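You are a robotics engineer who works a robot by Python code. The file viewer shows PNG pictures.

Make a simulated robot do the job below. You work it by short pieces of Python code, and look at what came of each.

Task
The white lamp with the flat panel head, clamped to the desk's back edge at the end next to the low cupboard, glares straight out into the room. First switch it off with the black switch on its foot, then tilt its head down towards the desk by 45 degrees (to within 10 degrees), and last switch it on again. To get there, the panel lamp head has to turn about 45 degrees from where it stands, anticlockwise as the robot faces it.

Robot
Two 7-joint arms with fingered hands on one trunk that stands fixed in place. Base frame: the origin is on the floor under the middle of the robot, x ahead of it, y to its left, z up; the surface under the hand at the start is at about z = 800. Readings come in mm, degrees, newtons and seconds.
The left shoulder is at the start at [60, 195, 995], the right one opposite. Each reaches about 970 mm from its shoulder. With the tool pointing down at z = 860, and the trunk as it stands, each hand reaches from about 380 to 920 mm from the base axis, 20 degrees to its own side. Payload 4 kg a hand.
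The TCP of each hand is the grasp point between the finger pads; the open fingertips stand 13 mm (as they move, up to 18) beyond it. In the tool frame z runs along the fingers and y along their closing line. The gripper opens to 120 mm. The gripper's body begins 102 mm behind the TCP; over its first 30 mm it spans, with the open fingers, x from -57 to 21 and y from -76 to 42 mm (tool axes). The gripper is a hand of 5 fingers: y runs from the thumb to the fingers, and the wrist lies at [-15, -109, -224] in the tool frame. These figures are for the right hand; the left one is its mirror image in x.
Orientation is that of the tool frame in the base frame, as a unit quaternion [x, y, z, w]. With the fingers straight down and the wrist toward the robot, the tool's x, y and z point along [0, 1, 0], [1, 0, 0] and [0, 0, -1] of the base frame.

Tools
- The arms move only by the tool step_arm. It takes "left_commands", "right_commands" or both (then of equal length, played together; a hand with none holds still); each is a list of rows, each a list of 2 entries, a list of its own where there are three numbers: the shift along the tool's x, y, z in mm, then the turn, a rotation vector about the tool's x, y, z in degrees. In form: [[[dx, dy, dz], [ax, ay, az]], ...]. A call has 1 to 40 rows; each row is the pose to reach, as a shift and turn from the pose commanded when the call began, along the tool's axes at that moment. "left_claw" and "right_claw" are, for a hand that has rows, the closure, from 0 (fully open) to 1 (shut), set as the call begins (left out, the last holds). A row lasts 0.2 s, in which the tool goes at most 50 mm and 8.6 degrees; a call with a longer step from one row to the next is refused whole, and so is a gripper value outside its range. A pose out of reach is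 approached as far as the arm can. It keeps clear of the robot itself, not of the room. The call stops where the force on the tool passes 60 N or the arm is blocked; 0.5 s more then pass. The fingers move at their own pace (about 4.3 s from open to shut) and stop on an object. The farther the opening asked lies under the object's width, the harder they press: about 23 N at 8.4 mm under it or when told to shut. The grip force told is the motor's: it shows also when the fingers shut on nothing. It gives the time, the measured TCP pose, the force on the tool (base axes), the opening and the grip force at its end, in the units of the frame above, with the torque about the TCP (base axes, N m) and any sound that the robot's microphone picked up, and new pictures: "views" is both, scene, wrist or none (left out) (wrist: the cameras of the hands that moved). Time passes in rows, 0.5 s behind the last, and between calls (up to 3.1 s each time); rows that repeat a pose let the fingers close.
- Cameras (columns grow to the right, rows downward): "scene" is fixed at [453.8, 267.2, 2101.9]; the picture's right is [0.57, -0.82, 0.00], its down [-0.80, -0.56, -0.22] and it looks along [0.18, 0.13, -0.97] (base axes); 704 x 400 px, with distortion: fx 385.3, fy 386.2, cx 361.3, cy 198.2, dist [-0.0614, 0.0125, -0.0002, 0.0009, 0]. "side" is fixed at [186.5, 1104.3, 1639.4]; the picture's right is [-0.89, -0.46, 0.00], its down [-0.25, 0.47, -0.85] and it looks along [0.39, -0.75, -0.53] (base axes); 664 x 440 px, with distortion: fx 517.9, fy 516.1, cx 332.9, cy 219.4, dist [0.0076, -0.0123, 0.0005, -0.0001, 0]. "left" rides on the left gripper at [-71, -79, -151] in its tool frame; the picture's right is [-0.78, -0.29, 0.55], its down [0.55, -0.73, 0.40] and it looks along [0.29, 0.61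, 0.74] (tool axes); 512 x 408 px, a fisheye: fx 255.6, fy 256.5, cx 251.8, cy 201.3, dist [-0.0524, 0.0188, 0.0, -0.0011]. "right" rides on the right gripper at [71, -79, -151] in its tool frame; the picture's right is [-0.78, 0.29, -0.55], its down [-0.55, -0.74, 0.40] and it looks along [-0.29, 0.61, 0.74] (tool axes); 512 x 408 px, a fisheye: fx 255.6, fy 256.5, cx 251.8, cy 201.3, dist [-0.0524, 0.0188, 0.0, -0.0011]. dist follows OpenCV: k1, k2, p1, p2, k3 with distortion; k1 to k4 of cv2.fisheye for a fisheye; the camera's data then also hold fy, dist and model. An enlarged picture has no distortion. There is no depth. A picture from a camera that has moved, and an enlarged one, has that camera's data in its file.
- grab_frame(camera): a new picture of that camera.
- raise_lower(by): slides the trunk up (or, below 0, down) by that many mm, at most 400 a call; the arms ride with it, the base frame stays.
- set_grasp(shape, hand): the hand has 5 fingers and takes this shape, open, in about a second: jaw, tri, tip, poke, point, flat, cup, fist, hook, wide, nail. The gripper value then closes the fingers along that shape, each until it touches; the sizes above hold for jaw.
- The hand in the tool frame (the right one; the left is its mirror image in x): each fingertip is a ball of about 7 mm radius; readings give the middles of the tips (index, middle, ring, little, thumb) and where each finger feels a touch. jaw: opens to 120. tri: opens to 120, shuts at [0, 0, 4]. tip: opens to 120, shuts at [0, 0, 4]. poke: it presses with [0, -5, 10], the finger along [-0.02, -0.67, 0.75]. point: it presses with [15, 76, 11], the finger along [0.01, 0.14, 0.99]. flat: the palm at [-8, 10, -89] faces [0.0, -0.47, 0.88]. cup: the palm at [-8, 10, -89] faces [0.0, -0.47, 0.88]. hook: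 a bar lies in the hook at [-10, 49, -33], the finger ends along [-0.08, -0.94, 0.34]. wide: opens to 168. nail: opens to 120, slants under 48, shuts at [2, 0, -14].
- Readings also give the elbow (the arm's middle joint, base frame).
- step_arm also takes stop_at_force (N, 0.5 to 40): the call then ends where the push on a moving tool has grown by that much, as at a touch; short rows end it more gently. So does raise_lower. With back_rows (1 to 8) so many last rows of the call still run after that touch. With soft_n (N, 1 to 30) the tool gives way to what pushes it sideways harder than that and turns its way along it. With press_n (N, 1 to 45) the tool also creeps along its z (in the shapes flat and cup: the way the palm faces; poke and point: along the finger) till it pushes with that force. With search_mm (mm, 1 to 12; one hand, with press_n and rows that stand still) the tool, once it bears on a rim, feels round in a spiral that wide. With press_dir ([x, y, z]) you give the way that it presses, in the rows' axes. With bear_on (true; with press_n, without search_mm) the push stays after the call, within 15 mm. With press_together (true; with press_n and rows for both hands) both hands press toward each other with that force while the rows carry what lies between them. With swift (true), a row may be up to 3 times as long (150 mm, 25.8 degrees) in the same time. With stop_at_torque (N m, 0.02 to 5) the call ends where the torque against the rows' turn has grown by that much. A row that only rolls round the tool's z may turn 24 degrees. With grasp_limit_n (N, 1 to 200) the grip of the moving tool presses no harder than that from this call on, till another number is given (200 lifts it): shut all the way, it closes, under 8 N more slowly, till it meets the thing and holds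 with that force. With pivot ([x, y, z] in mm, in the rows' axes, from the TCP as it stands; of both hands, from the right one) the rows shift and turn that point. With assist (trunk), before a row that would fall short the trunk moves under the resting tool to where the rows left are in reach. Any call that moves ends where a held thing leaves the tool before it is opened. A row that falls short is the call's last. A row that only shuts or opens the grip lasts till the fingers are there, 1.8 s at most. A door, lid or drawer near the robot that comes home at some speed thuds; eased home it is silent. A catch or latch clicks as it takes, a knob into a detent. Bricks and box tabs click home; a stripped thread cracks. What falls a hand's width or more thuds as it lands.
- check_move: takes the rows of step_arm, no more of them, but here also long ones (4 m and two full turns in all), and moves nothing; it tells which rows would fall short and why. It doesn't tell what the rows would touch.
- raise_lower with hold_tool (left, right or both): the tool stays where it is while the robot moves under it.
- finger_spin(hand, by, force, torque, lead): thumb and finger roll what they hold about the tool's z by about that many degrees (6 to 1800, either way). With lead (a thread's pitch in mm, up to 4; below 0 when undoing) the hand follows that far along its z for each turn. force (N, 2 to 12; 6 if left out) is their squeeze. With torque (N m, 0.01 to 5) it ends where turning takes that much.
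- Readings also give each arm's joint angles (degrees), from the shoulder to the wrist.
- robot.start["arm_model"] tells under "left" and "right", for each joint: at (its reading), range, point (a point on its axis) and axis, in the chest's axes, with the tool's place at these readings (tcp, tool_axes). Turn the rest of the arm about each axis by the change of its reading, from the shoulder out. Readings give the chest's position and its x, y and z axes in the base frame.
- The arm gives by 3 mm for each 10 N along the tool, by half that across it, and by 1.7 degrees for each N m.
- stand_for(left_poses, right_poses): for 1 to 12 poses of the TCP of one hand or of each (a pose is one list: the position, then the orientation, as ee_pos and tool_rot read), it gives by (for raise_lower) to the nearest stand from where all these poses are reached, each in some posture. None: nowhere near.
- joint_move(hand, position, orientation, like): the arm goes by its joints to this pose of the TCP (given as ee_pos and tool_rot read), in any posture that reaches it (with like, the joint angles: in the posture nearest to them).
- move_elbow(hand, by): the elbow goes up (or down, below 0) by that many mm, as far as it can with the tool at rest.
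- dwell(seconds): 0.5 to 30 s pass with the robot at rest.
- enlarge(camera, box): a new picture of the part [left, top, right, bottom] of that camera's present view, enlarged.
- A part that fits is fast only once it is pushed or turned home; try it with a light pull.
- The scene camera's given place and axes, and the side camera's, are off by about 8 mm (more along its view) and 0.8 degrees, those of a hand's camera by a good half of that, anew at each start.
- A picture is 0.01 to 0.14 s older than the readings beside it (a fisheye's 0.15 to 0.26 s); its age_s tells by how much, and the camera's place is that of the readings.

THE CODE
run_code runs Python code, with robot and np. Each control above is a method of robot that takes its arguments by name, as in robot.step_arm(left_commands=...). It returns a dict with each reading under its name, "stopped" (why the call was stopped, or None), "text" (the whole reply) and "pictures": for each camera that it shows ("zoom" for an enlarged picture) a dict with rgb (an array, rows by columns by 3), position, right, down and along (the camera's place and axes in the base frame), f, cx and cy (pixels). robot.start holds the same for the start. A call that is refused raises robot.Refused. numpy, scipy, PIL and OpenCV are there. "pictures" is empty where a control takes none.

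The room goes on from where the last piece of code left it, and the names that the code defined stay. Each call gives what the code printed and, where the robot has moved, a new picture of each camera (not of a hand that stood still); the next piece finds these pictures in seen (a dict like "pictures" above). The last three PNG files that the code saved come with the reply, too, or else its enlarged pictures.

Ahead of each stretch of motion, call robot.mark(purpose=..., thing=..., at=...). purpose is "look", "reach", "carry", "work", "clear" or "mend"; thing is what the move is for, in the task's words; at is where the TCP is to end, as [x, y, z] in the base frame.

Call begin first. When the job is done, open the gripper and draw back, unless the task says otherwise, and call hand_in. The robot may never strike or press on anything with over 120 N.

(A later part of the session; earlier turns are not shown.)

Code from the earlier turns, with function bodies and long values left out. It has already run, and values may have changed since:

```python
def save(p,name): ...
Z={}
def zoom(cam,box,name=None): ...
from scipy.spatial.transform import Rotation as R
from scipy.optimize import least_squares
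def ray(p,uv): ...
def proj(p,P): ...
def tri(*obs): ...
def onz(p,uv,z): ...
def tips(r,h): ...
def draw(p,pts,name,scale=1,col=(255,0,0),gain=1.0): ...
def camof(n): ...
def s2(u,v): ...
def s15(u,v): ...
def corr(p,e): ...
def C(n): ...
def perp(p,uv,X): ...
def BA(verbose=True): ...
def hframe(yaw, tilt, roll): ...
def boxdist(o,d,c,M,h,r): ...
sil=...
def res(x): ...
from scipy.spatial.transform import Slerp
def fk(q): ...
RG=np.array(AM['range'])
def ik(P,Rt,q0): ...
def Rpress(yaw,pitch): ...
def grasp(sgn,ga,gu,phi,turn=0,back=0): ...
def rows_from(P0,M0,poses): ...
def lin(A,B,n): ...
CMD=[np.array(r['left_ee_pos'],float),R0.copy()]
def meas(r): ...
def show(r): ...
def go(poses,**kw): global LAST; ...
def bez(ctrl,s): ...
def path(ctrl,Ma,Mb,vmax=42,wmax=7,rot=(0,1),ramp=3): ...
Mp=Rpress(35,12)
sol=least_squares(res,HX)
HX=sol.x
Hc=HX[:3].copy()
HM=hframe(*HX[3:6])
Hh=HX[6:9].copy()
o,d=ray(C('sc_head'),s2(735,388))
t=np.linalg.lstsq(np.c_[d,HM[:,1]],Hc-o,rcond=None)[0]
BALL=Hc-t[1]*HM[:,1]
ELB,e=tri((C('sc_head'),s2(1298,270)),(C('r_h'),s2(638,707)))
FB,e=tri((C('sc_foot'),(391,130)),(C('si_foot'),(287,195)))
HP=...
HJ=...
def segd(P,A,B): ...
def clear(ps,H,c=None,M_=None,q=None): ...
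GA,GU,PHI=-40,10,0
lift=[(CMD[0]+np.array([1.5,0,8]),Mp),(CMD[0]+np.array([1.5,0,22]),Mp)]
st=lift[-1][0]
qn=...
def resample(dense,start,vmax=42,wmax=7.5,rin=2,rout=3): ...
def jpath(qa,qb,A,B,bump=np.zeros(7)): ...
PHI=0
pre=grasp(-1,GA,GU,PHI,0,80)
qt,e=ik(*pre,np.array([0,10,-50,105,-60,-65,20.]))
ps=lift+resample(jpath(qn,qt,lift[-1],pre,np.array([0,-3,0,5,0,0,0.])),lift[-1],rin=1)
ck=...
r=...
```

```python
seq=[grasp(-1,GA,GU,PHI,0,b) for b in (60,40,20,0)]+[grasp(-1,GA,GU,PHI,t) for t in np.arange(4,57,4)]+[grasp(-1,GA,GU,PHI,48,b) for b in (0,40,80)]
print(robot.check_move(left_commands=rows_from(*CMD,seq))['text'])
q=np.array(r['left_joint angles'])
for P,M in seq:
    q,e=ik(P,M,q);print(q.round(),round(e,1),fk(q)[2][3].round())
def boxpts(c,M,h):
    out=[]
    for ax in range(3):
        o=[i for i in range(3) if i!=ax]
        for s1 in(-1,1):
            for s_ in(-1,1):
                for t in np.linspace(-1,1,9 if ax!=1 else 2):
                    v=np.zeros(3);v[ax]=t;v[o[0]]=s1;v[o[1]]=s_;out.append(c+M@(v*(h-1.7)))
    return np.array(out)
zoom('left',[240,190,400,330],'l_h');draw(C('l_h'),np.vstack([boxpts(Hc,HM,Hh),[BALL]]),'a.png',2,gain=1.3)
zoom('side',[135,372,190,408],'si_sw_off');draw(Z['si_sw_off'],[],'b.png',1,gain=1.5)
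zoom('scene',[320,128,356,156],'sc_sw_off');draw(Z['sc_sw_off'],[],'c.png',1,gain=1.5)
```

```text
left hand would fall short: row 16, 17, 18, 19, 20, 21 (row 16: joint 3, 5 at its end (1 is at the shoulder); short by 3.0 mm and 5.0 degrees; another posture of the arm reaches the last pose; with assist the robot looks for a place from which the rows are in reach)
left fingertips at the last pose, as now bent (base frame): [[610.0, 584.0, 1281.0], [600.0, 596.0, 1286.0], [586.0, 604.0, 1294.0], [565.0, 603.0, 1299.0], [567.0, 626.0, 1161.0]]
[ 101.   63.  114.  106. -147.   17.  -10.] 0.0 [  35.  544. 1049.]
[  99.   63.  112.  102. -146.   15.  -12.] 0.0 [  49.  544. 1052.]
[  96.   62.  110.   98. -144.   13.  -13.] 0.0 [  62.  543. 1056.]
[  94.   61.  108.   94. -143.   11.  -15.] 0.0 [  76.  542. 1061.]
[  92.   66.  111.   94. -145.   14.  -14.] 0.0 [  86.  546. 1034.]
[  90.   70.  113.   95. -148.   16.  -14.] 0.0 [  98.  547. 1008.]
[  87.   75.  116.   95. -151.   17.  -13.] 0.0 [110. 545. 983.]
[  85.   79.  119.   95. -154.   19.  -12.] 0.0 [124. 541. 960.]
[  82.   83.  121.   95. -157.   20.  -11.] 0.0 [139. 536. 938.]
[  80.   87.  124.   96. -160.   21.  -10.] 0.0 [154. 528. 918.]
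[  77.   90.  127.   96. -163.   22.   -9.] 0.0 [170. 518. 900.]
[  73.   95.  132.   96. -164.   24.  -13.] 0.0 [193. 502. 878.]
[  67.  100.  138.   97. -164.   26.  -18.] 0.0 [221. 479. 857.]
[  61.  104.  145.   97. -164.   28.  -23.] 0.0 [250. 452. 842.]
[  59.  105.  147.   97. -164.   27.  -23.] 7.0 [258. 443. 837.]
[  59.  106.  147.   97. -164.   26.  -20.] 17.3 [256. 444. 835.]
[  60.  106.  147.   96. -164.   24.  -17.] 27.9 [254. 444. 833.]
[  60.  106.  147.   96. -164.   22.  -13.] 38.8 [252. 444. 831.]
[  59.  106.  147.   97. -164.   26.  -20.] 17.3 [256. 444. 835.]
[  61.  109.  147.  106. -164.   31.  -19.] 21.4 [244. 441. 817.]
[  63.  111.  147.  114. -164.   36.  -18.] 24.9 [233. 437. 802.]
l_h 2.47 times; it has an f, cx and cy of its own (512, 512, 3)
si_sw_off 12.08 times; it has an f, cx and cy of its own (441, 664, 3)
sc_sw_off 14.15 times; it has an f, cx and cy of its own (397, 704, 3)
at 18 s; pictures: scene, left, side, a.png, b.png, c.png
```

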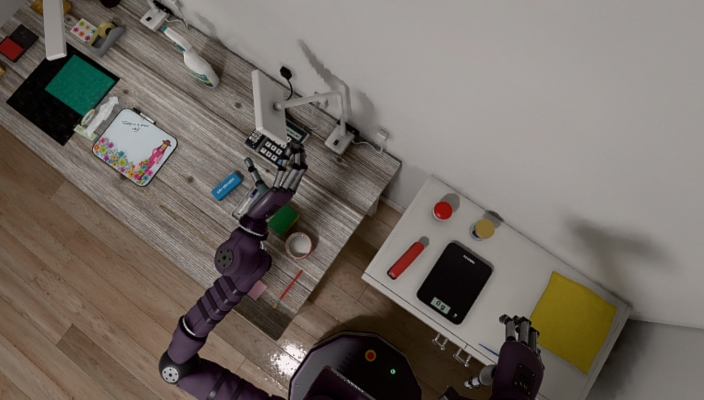

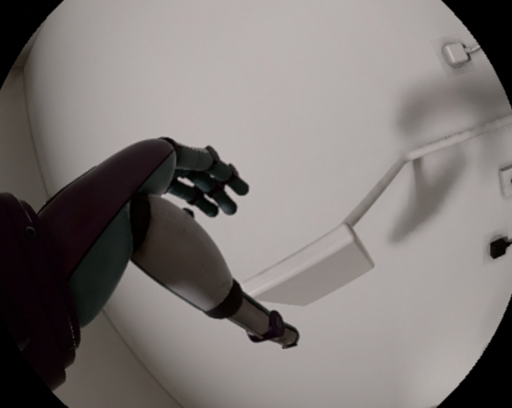

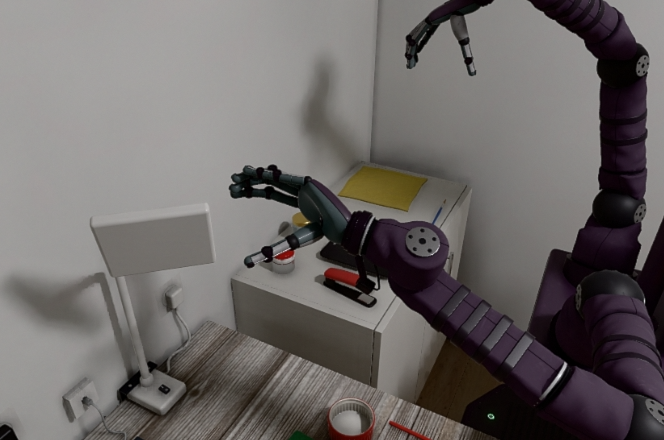

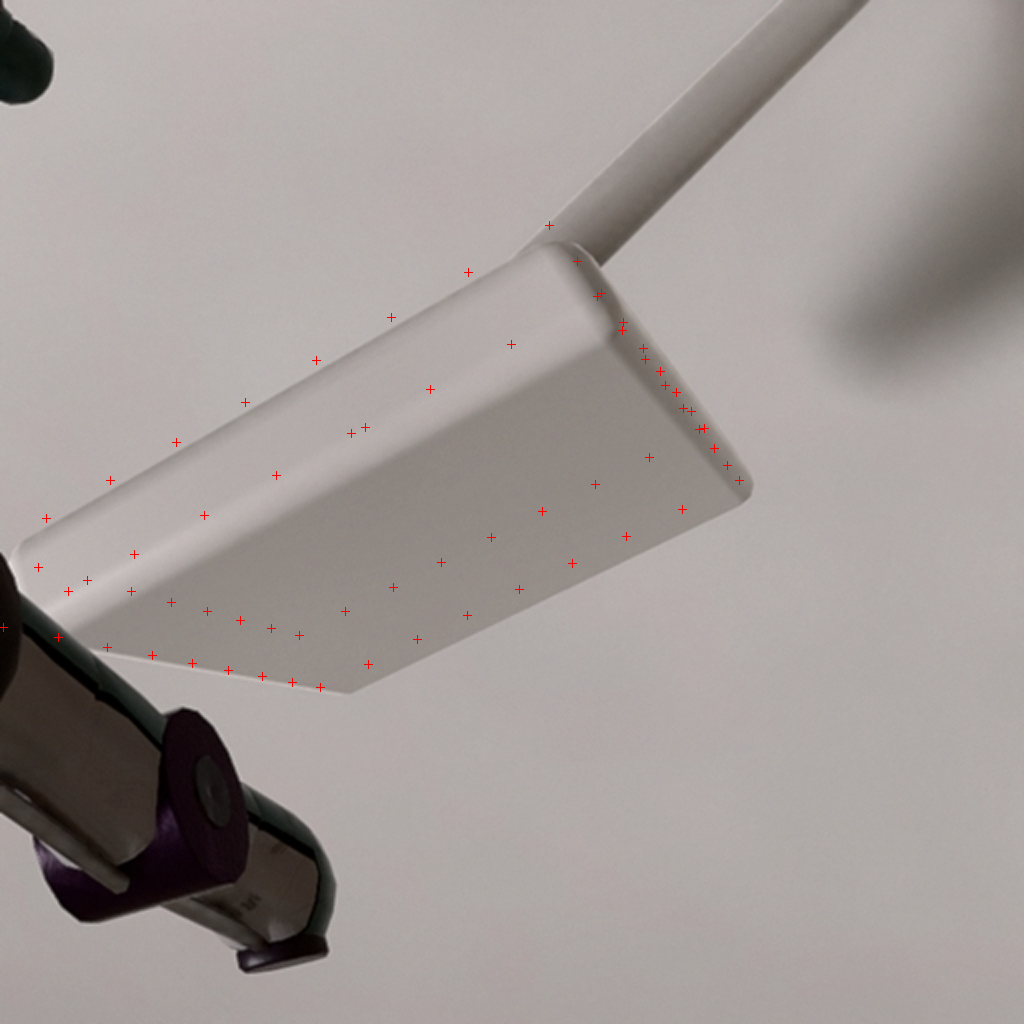

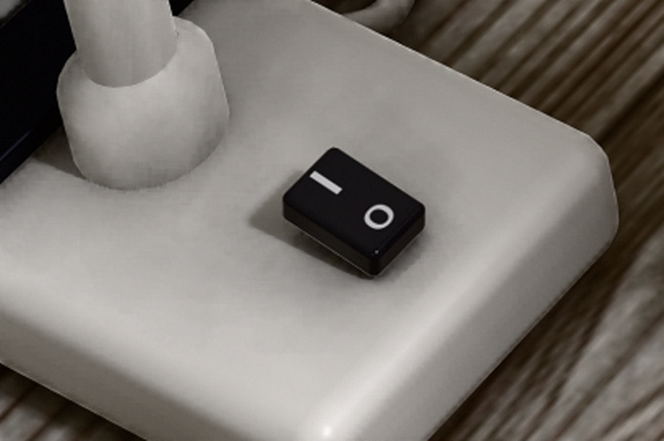

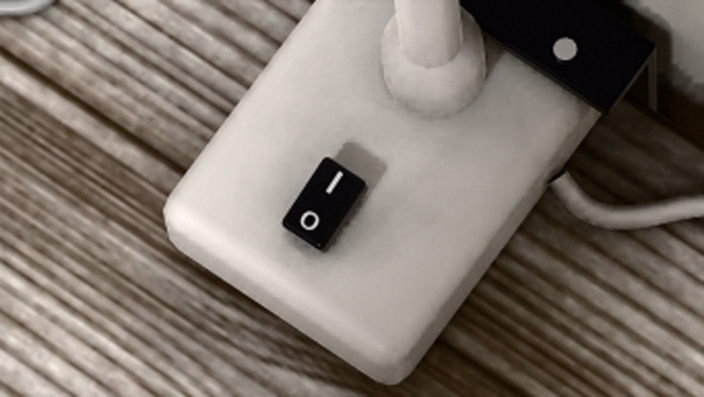

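```python
qn=np.array(r['left_joint angles'])
def jstat(qa,qb):
    mn=1e9;dev=0;amax=-1e9;zmin=1e9;P0_=fk(qa)[0];rot=0
    for s in np.linspace(0,1,41):
        P,M,_=fk(qa+(qb-qa)*s);W=P+HJ@M.T;L=(W-Hc)@HM
        mn=min(mn,np.linalg.norm(np.maximum(np.abs(L)-Hh,0),axis=1).min());amax=max(amax,L[:,0].max());dev=max(dev,np.linalg.norm(P-P0_));zmin=min(zmin,P[2])
        rot=max(rot,np.degrees(R.from_matrix(M@fk(qa)[1].T).magnitude()))
    return dict(clear=round(mn),amax=round(amax),dev=round(dev),zmin=round(zmin),rot=round(rot))
def ik1(P,Rt,q0,q1):
    def rr(q):
        p,M,_=fk(q);return np.r_[p-P,300*R.from_matrix(M@Rt.T).as_rotvec(),(q[2]-q1)]
    s=least_squares(rr,np.clip(q0,RG[:,0]+.1,RG[:,1]-.1),bounds=(RG[:,0],RG[:,1]));return s.x,np.linalg.norm(s.fun)
q=np.array([-1,-6,-32,112,-47,-40,-53.]);cands={}
for q3 in range(-40,130,15):
    q,e=ik1(*pre,q,q3);cands[q3]=q.copy()
    qq=q.copy()
    for P,M in seq[:16]: qq,e2=ik(P,M,qq)
    print(q.round(),round(e,1),fk(q)[2][3].round(),jstat(qn,q),'end',qq.round(),fk(qq)[2][3].round())
print(fk(qn)[0],r['left_ee_pos'])
```

```text
[-10.  -7. -40. 112. -47. -39. -55.] 0.0 [  50.  340. 1317.] {'clear': 36, 'amax': -111, 'dev': 468, 'zmin': 920, 'rot': 55} end [  6.  18. -30.  97. -12. -67. -27.] [ 196.  336. 1289.]
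[  7.  -6. -25. 112. -48. -41. -52.] 0.0 [  58.  330. 1321.] {'clear': 35, 'amax': -109, 'dev': 439, 'zmin': 935, 'rot': 51} end [ 14.  16. -19.  98. -14. -66. -30.] [ 185.  348. 1288.]
[ 23.  -5. -10. 112. -48. -42. -51.] 0.0 [  64.  324. 1324.] {'clear': 34, 'amax': -106, 'dev': 404, 'zmin': 957, 'rot': 48} end [ 24.  15.  -7.  98. -15. -65. -33.] [ 175.  360. 1286.]
[ 40.  -5.   5. 112. -48. -43. -49.] 0.0 [  69.  318. 1326.] {'clear': 35, 'amax': -104, 'dev': 366, 'zmin': 983, 'rot': 44} end [ 34.  14.   5.  98. -16. -64. -36.] [ 165.  371. 1283.]
[ 56.  -5.  20. 112. -48. -44. -48.] 0.0 [  74.  313. 1328.] {'clear': 38, 'amax': -103, 'dev': 323, 'zmin': 1013, 'rot': 41} end [ 44.  14.  17.  98. -17. -63. -38.] [ 156.  381. 1279.]
[ 72.  -5.  35. 112. -48. -46. -47.] 0.0 [  80.  307. 1330.] {'clear': 39, 'amax': -104, 'dev': 278, 'zmin': 1046, 'rot': 37} end [ 55.  15.  30.  98. -18. -62. -41.] [ 147.  393. 1275.]
[ 89.  -7.  50. 112. -48. -48. -45.] 0.0 [  89.  298. 1332.] {'clear': 41, 'amax': -105, 'dev': 230, 'zmin': 1081, 'rot': 33} end [ 65.  17.  42.  99. -19. -61. -44.] [ 137.  405. 1268.]
[107. -10.  65. 112. -47. -51. -41.] 0.0 [ 107.  282. 1334.] {'clear': 44, 'amax': -109, 'dev': 181, 'zmin': 1118, 'rot': 29} end [ 75.  19.  55.  99. -20. -59. -49.] [ 126.  421. 1258.]
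[129. -23.  76. 112. -44. -62. -31.] 3.7 [ 169.  235. 1329.] {'clear': 49, 'amax': -112, 'dev': 139, 'zmin': 1147, 'rot': 27} end [ 81.  22.  64.  99. -21. -58. -52.] [ 116.  435. 1248.]
[129. -20.  79. 111. -44. -61. -33.] 17.7 [ 160.  248. 1330.] {'clear': 44, 'amax': -108, 'dev': 133, 'zmin': 1155, 'rot': 26} end [ 81.  22.  64.  99. -21. -58. -52.] [ 116.  435. 1248.]
[129. -15.  82. 110. -45. -58. -38.] 31.3 [ 144.  270. 1330.] {'clear': 38, 'amax': -103, 'dev': 122, 'zmin': 1167, 'rot': 24} end [ 81.  22.  64.  99. -21. -58. -52.] [ 116.  435. 1248.]
[ 121.   36.  121.  103.    6.   -7. -134.] 4.4 [ -11.  466. 1210.] {'clear': 56, 'amax': -103, 'dev': 14, 'zmin': 1229, 'rot': 12} end [  92.   64.  113.   99.  -19.  -34. -107.] [  85.  544. 1048.]
[ 580.87  606.8  1241.31] [581.0, 609.4, 1240.6]
at 18 s; pictures: none, as the robot has not moved
```

```python
pre2=grasp(-1,GA,GU,PHI,0,60)
def ik2(P,Rt,q0,q2):
    def rr(q):
        p,M,_=fk(q);return np.r_[p-P,300*R.from_matrix(M@Rt.T).as_rotvec(),(q[1]-q2)]
    s=least_squares(rr,np.clip(q0,RG[:,0]+.1,RG[:,1]-.1),bounds=(RG[:,0],RG[:,1]));return s.x,np.linalg.norm(s.fun)
c2={}
for q2 in (55,48,42,36,30,24,18):
    q,e=ik2(*pre2,np.array([115,36,115,103,6,-7,-134.]),q2);c2[q2]=q
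    qq=q.copy();tr=[]
    for P,M in seq[1:16]: qq,e2=ik(P,M,qq);tr.append(qq)
    print(q.round(),round(e,1),fk(q)[2][3].round(),jstat(qn,q),'\n    grasp',tr[2].round(),'end',qq.round(),fk(qq)[2][3].round())
```

```text
[ 113.   40.  115.   94.   38.   -2. -172.] 15.9 [   7.  489. 1183.] {'clear': 51, 'amax': -76, 'dev': 53, 'zmin': 1198, 'rot': 13} 
    grasp [ 100.   36.  101.   80.   31.    5. -163.] end [  85.   81.  128.   95.   -2.  -24. -144.] [122. 541. 953.]
[ 114.   39.  115.   93.   39.   -1. -172.] 9.5 [   7.  486. 1188.] {'clear': 49, 'amax': -76, 'dev': 55, 'zmin': 1196, 'rot': 13} 
    grasp [ 100.   36.  101.   80.   32.    5. -164.] end [  85.   81.  128.   95.   -2.  -24. -145.] [123. 541. 952.]
[ 114.   38.  115.   93.   37.   -1. -168.] 4.0 [   8.  482. 1194.] {'clear': 49, 'amax': -77, 'dev': 53, 'zmin': 1199, 'rot': 13} 
    grasp [ 100.   36.  101.   81.   29.    4. -161.] end [  85.   80.  127.   96.   -4.  -25. -142.] [120. 542. 958.]
[ 116.   36.  116.   99.    3.   -6. -132.] 0.0 [   5.  473. 1206.] {'clear': 50, 'amax': -89, 'dev': 26, 'zmin': 1223, 'rot': 12} 
    grasp [ 101.   37.  104.   87.   -4.   -2. -129.] end [  92.   63.  113.   99.  -19.  -34. -107.] [  84.  544. 1049.]
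[120.  30. 114. 105. -26. -14. -97.] 0.0 [   8.  450. 1234.] {'clear': 41, 'amax': -95, 'dev': 28, 'zmin': 1232, 'rot': 13} 
    grasp [103.  33. 100.  93. -33.  -9. -96.] end [ 95.  43.  96. 100. -24. -46. -78.] [  79.  510. 1155.]
[124.  24. 111. 107. -38. -20. -81.] 0.0 [  16.  427. 1258.] {'clear': 40, 'amax': -95, 'dev': 36, 'zmin': 1233, 'rot': 14} 
    grasp [103.  29.  94.  95. -44. -15. -80.] end [ 93.  34.  86. 100. -24. -51. -67.] [  89.  482. 1199.]
[128.  18. 109. 108. -44. -26. -69.] 0.0 [  28.  403. 1279.] {'clear': 41, 'amax': -95, 'dev': 42, 'zmin': 1234, 'rot': 15} 
    grasp [102.  24.  89.  95. -50. -20. -71.] end [ 90.  29.  78.  99. -23. -54. -61.] [  99.  464. 1221.]
at 18 s; pictures: none, as the robot has not moved
```

```python
ql,_=ik2(*pre2,c2[24],26)
robot.mark(purpose='reach',thing='panel lamp head',at=pre2[0].round().tolist())
r=robot.joint_move(hand='left',position=pre2[0].tolist(),orientation=R.from_matrix(pre2[1]).as_quat().tolist(),like=ql.tolist())
show(r);CMD[0],CMD[1]=pre2[0].copy(),pre2[1].copy()
P,M=meas(r);print(P-CMD[0],np.degrees(R.from_matrix(M@CMD[1].T).as_rotvec()))
print(robot.check_move(left_commands=rows_from(*CMD,seq[1:]))['text'])
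T2=tips(r,'left')
zoom('side',[185,160,285,280],'si_g');zoom('scene',[238,122,318,182],'sc_g');zoom('left',[215,160,400,360],'l_g')
bp=boxpts(Hc,HM,Hh)
draw(C('si_g'),np.vstack([T2,bp]),'a.png',2,gain=1.5);draw(C('sc_g'),np.vstack([T2,bp]),'b.png',2,gain=1.4);draw(C('l_g'),np.vstack([T2,bp]),'c.png',2,gain=1.3)
```

```text
t 21.6 stopped None
left_ee_pos: [594.5, 623.7, 1238.5]
left_tool_rot: [0.611, 0.356, 0.69, -0.156]
left_ft_force: [-0.4, 0.1, -0.9]
left_ft_torque: [0.02, 0.0, -0.01]
left_opening: 119.3
left_grasp_force: 0.1
left_shape: jaw
left_fingertips: [[-5.9, 68.3, 3.4], [11.2, 66.5, 5.2], [26.2, 68.0, -0.7], [43.3, 67.2, -17.0], [-1.0, -67.4, 1.0]]
left_joint angles: [124.0, 25.0, 111.9, 106.9, -35.8, -19.3, -83.5]
left_elbow: [10.9, 429.8, 1254.9]
trunk travel left (down, up): [-417.0, 173.0]
chest position: [-0.2, 0.8, 995.7]
tips [[642.6, 577.0, 1253.4], [639.2, 583.3, 1269.2], [632.8, 581.5, 1283.9], [616.9, 574.7, 1300.0], [551.6, 671.2, 1217.3]]
[-0.79 -0.05  0.13] [0.05 0.14 0.05]
every row is in reach
left fingertips at the last pose, as now bent (base frame): [[610.0, 584.0, 1279.0], [600.0, 596.0, 1285.0], [587.0, 603.0, 1293.0], [564.0, 603.0, 1299.0], [567.0, 626.0, 1158.0]]
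si_g 3.66 times; it has an f, cx and cy of its own (441, 664, 3)
sc_g 6.56 times; it has an f, cx and cy of its own (397, 704, 3)
l_g 1.89 times; it has an f, cx and cy of its own (512, 512, 3)
at 22 s; pictures: scene, left, side, a.png, b.png, c.png
```

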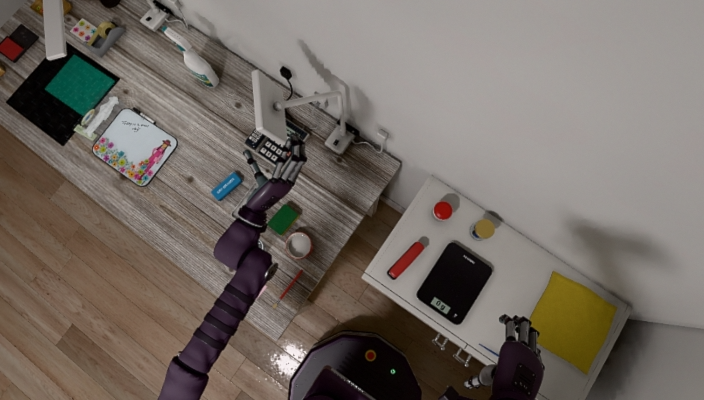

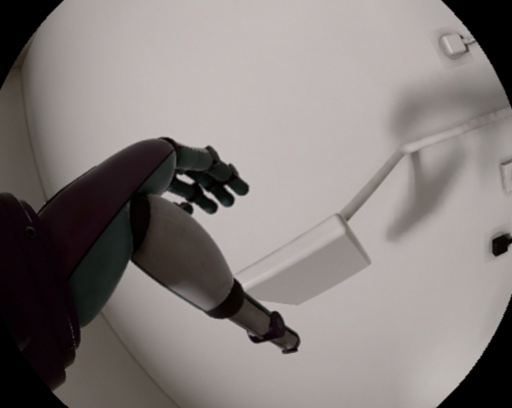

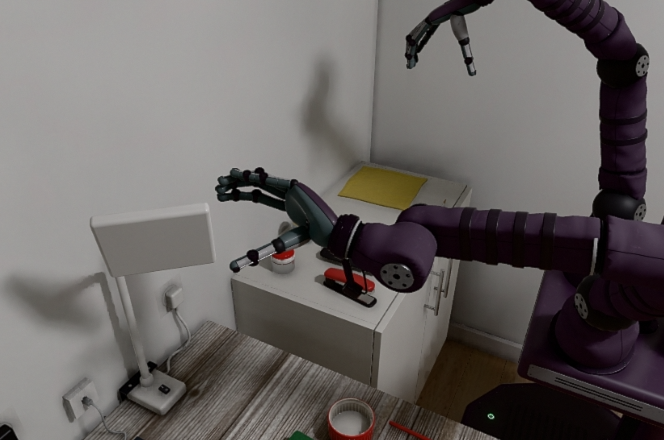

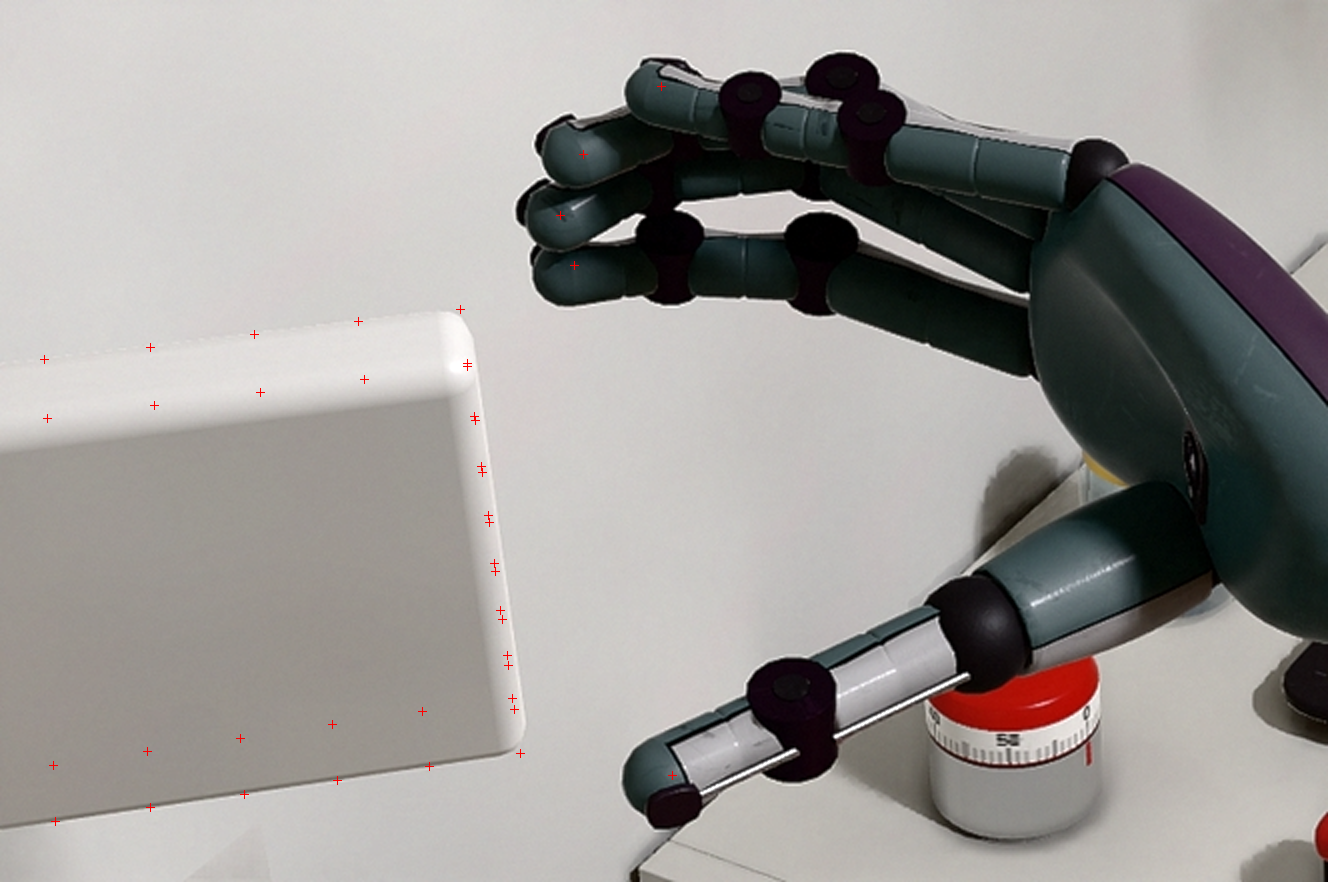

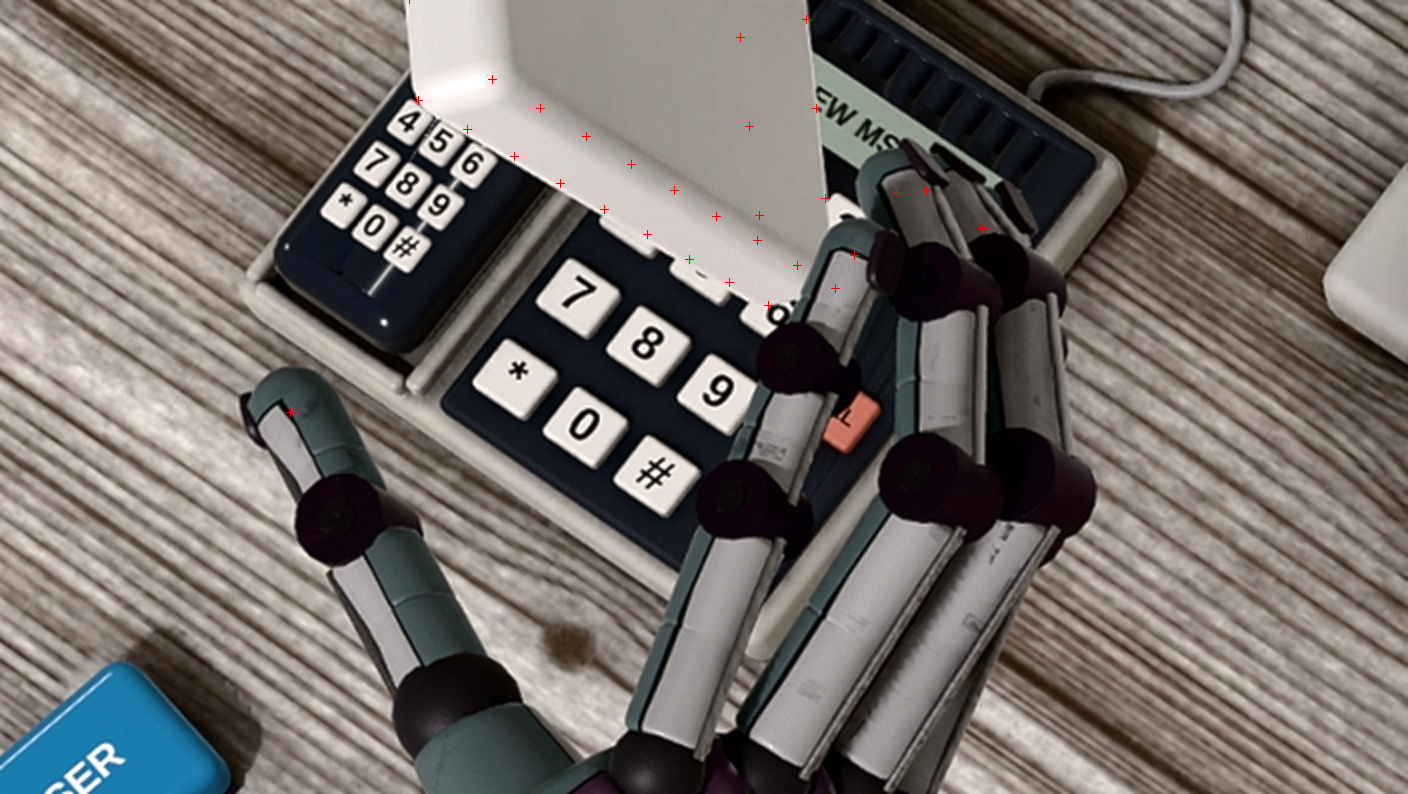

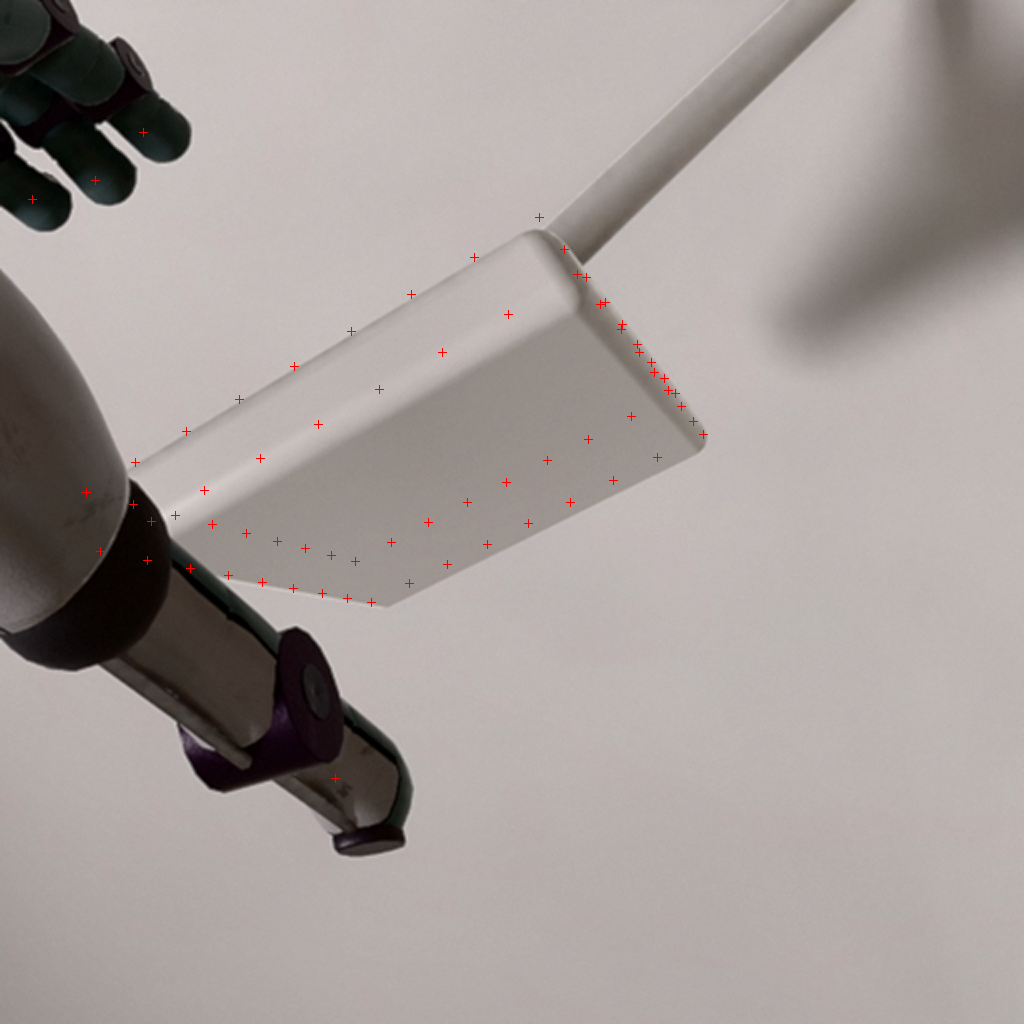

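```python
ps=[grasp(-1,GA,GU,PHI,0,b) for b in (56,49,41,33,25,18,12,7,3.5,1.5,0)]
ps+=[ps[-1]]*8
robot.mark(purpose='reach',thing='panel lamp head',at=ps[-1][0].round().tolist())
r=go(ps,left_claw=1.0)
print('tips in head frame',((tips(r,'left')-Hc)@HM).round(1))
zoom('side',[85,180,260,290],'si_g');zoom('scene',[235,62,325,160],'sc_g')
draw(C('si_g'),bp,'a.png',2,gain=1.4);draw(C('sc_g'),bp,'b.png',2,gain=1.2)
```

```text
t 26.0 stopped None
left_ee_pos: [642.4, 657.3, 1241.5]
left_tool_rot: [0.613, 0.351, 0.691, -0.155]
left_ft_force: [6.6, -6.7, 2.0]
left_mean force: [2.17, -1.67, 0.77]
left_ft_torque: [0.15, 0.1, -0.09]
left_opening: 10.0
left_grasp_force: 23.0
left_shape: jaw
left_fingertips: [[-6.6, 7.5, 5.1], [11.7, 8.6, 6.2], [26.9, 9.9, -0.9], [43.7, 8.3, -13.5], [-1.2, -21.3, 3.4]]
left_touch: [[-6.5, 3.9, 5.1], [11.7, 3.5, 4.4], [26.2, 4.6, -1.0], [43.3, 4.5, -14.6], [-1.0, -15.9, 3.1]]
left_joint angles: [103.2, 29.5, 95.9, 94.6, -42.1, -13.7, -83.6]
left_elbow: [57.3, 465.9, 1225.2]
left joints allow a turn about the tool's z of: [260.0, -360.0]
trunk travel left (down, up): [-417.0, 173.0]
chest position: [2.4, 1.9, 994.0]
tips [[652.3, 654.0, 1237.4], [650.2, 657.9, 1255.2], [642.7, 655.5, 1270.1], [629.0, 651.8, 1285.7], [631.4, 674.4, 1234.1]]
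err to cmd [ 3.17 -7.3   3.03] [ 0.38  0.28 -0.47]
tips in head frame [[-37.6 -15.1   4. ]
 [-36.5 -16.3  22.2]
 [-43.6 -17.7  37.4]
 [-56.1 -16.1  54.3]
 [-39.1  13.7   9.6]]
si_g 3.80 times; it has an f, cx and cy of its own (441, 664, 3)
sc_g 3.98 times; it has an f, cx and cy of its own (397, 704, 3)
at 26 s; pictures: scene, left, side, a.png, b.png
```

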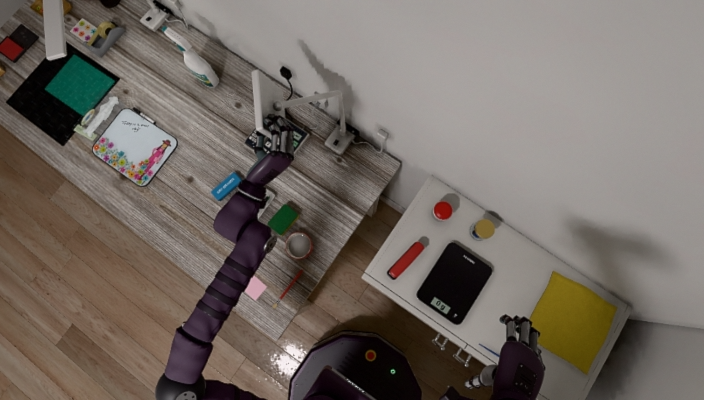

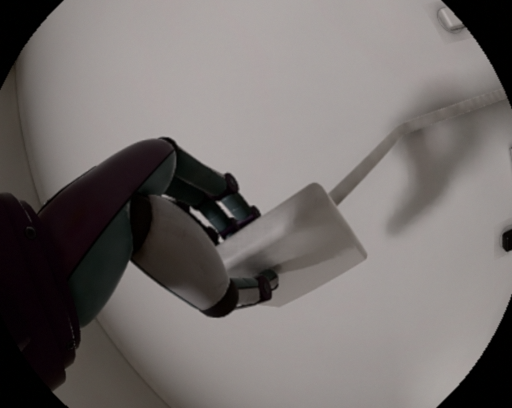

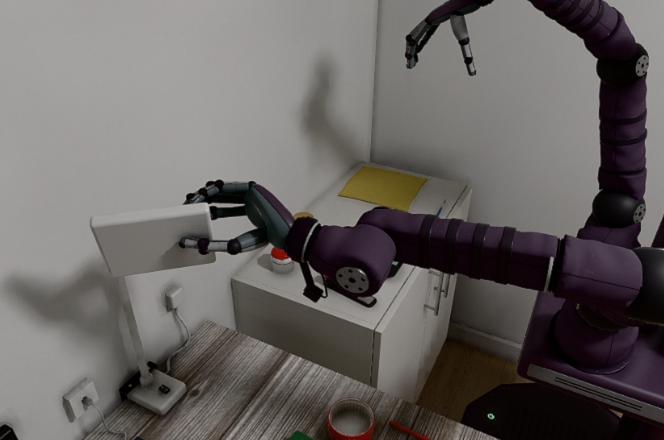

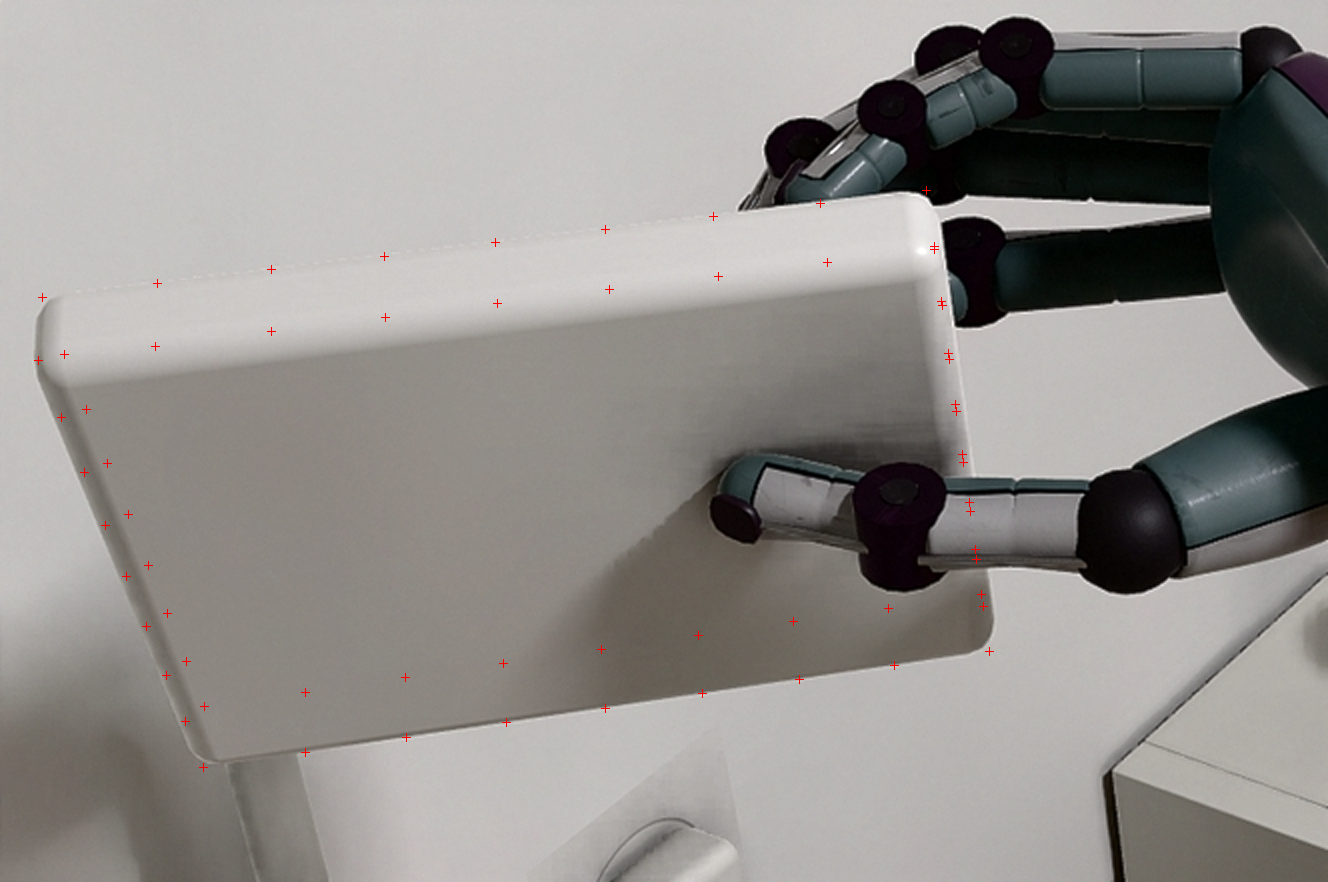

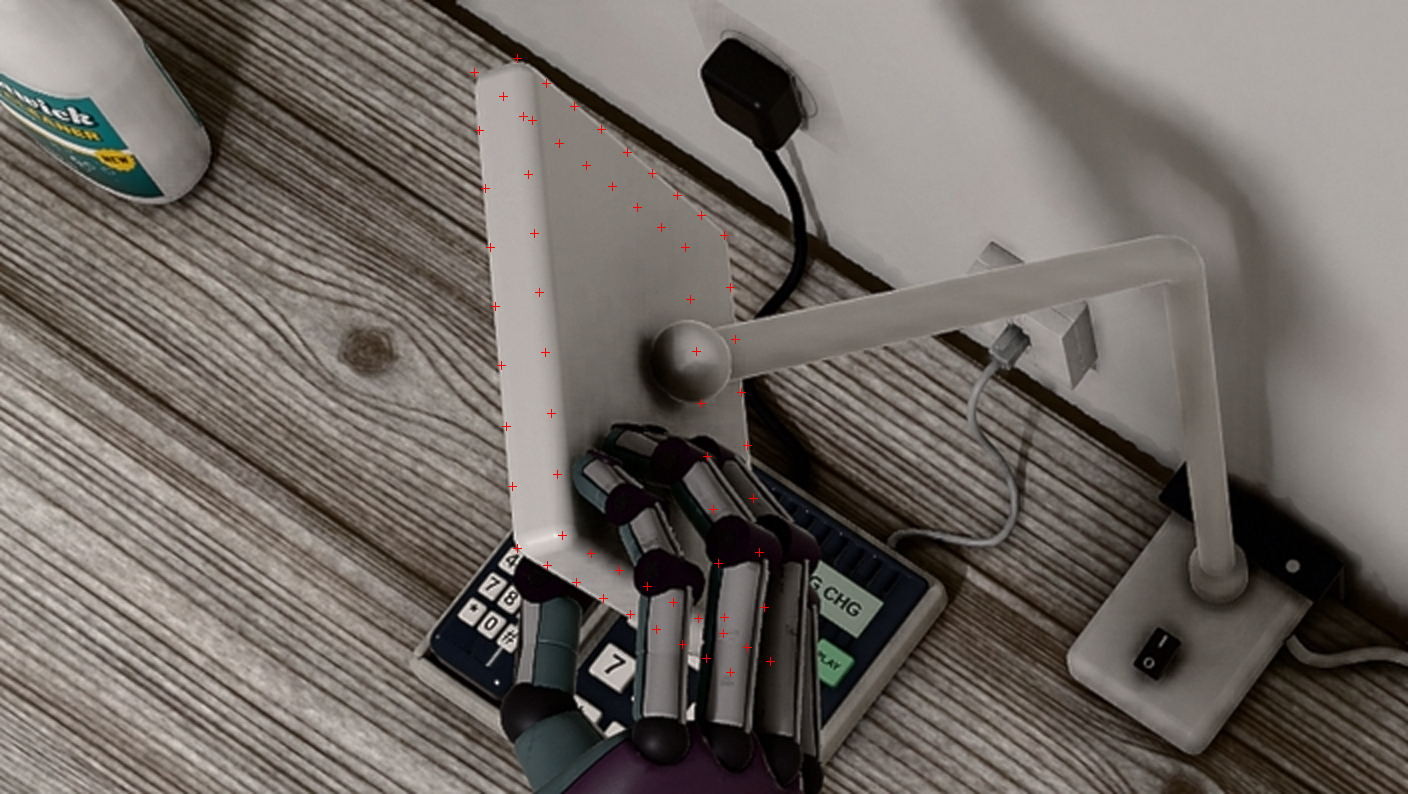

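```python
def gturn(t,off=7.0,back=0):
    P,M=grasp(-1,GA,GU,PHI,t,back);return P+off*M[:,1],M
ps=[gturn(0.5,3),gturn(1.5,5.5),gturn(3.5,7)]+[gturn(t) for t in (6,9,12,15,18,21,23.5,25)]
robot.mark(purpose='work',thing='panel lamp head',at=gturn(45)[0].round().tolist())
r=go(ps,stop_at_torque=1.8)
def headat(t):
    ah=np.array([HM[0,0],HM[1,0],0]);ah/=np.linalg.norm(ah);T=R.from_rotvec(-ah*np.radians(t)).as_matrix()
    return BALL+T@(Hc-BALL),T@HM
c_,M_=headat(25);print('tips in head frame',((tips(r,'left')-c_)@M_).round(1))
F=np.array(r['left_ft_force']);Tq=np.array(r['left_ft_torque'])+np.cross((meas(r)[0]-BALL)/1000,F);print('F',F@M_,'T about ball',Tq@M_)
zoom('side',[85,180,260,290],'si_g');zoom('scene',[235,62,325,160],'sc_g')
draw(C('si_g'),boxpts(c_,M_,Hh),'a.png',2,gain=1.4);draw(C('sc_g'),boxpts(c_,M_,Hh),'b.png',2,gain=1.2)
```

```text
t 28.6 stopped None
left_ee_pos: [645.3, 658.3, 1236.7]
left_tool_rot: [0.521, 0.474, 0.71, -0.011]
left_ft_force: [2.3, -3.0, 6.8]
left_ft_torque: [0.38, 0.29, 0.03]
left_opening: 9.1
left_grasp_force: 23.2
left_shape: jaw
left_fingertips: [[-6.3, 5.6, 4.6], [9.4, 7.1, 5.1], [26.3, 11.5, 0.2], [43.0, 12.6, -13.4], [1.1, -24.5, 3.1]]
left_touch: [[-5.4, 0.2, 4.7], [11.1, 2.4, 5.3], [27.7, 5.7, 0.1], [43.5, 8.4, -15.0], [1.2, -18.6, 2.6]]
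left_joint angles: [99.5, 34.3, 95.2, 97.3, -28.9, -30.3, -82.9]
left_elbow: [64.9, 483.5, 1199.8]
left joints allow a turn about the tool's z of: [280.0, -360.0]
trunk travel left (down, up): [-417.0, 173.0]
chest position: [1.0, 0.9, 994.6]
tips [[654.4, 655.4, 1235.7], [648.3, 662.4, 1248.5], [639.3, 664.7, 1264.0], [622.3, 662.8, 1277.2], [634.6, 674.4, 1221.3]]
err to cmd [ 1.91 -1.83  3.72] [1.14 0.55 0.24]
tips in head frame [[-35.2 -16.4   4.6]
 [-34.8 -18.3  20.2]
 [-39.9 -23.   37. ]
 [-53.6 -24.4  53.6]
 [-36.7  13.5  12.6]]
F [-0.35 -7.37  2.46] T about ball [0.58 0.04 0.29]
si_g 3.80 times; it has an f, cx and cy of its own (441, 664, 3)
sc_g 3.98 times; it has an f, cx and cy of its own (397, 704, 3)
at 29 s; pictures: scene, left, side, a.png, b.png
```

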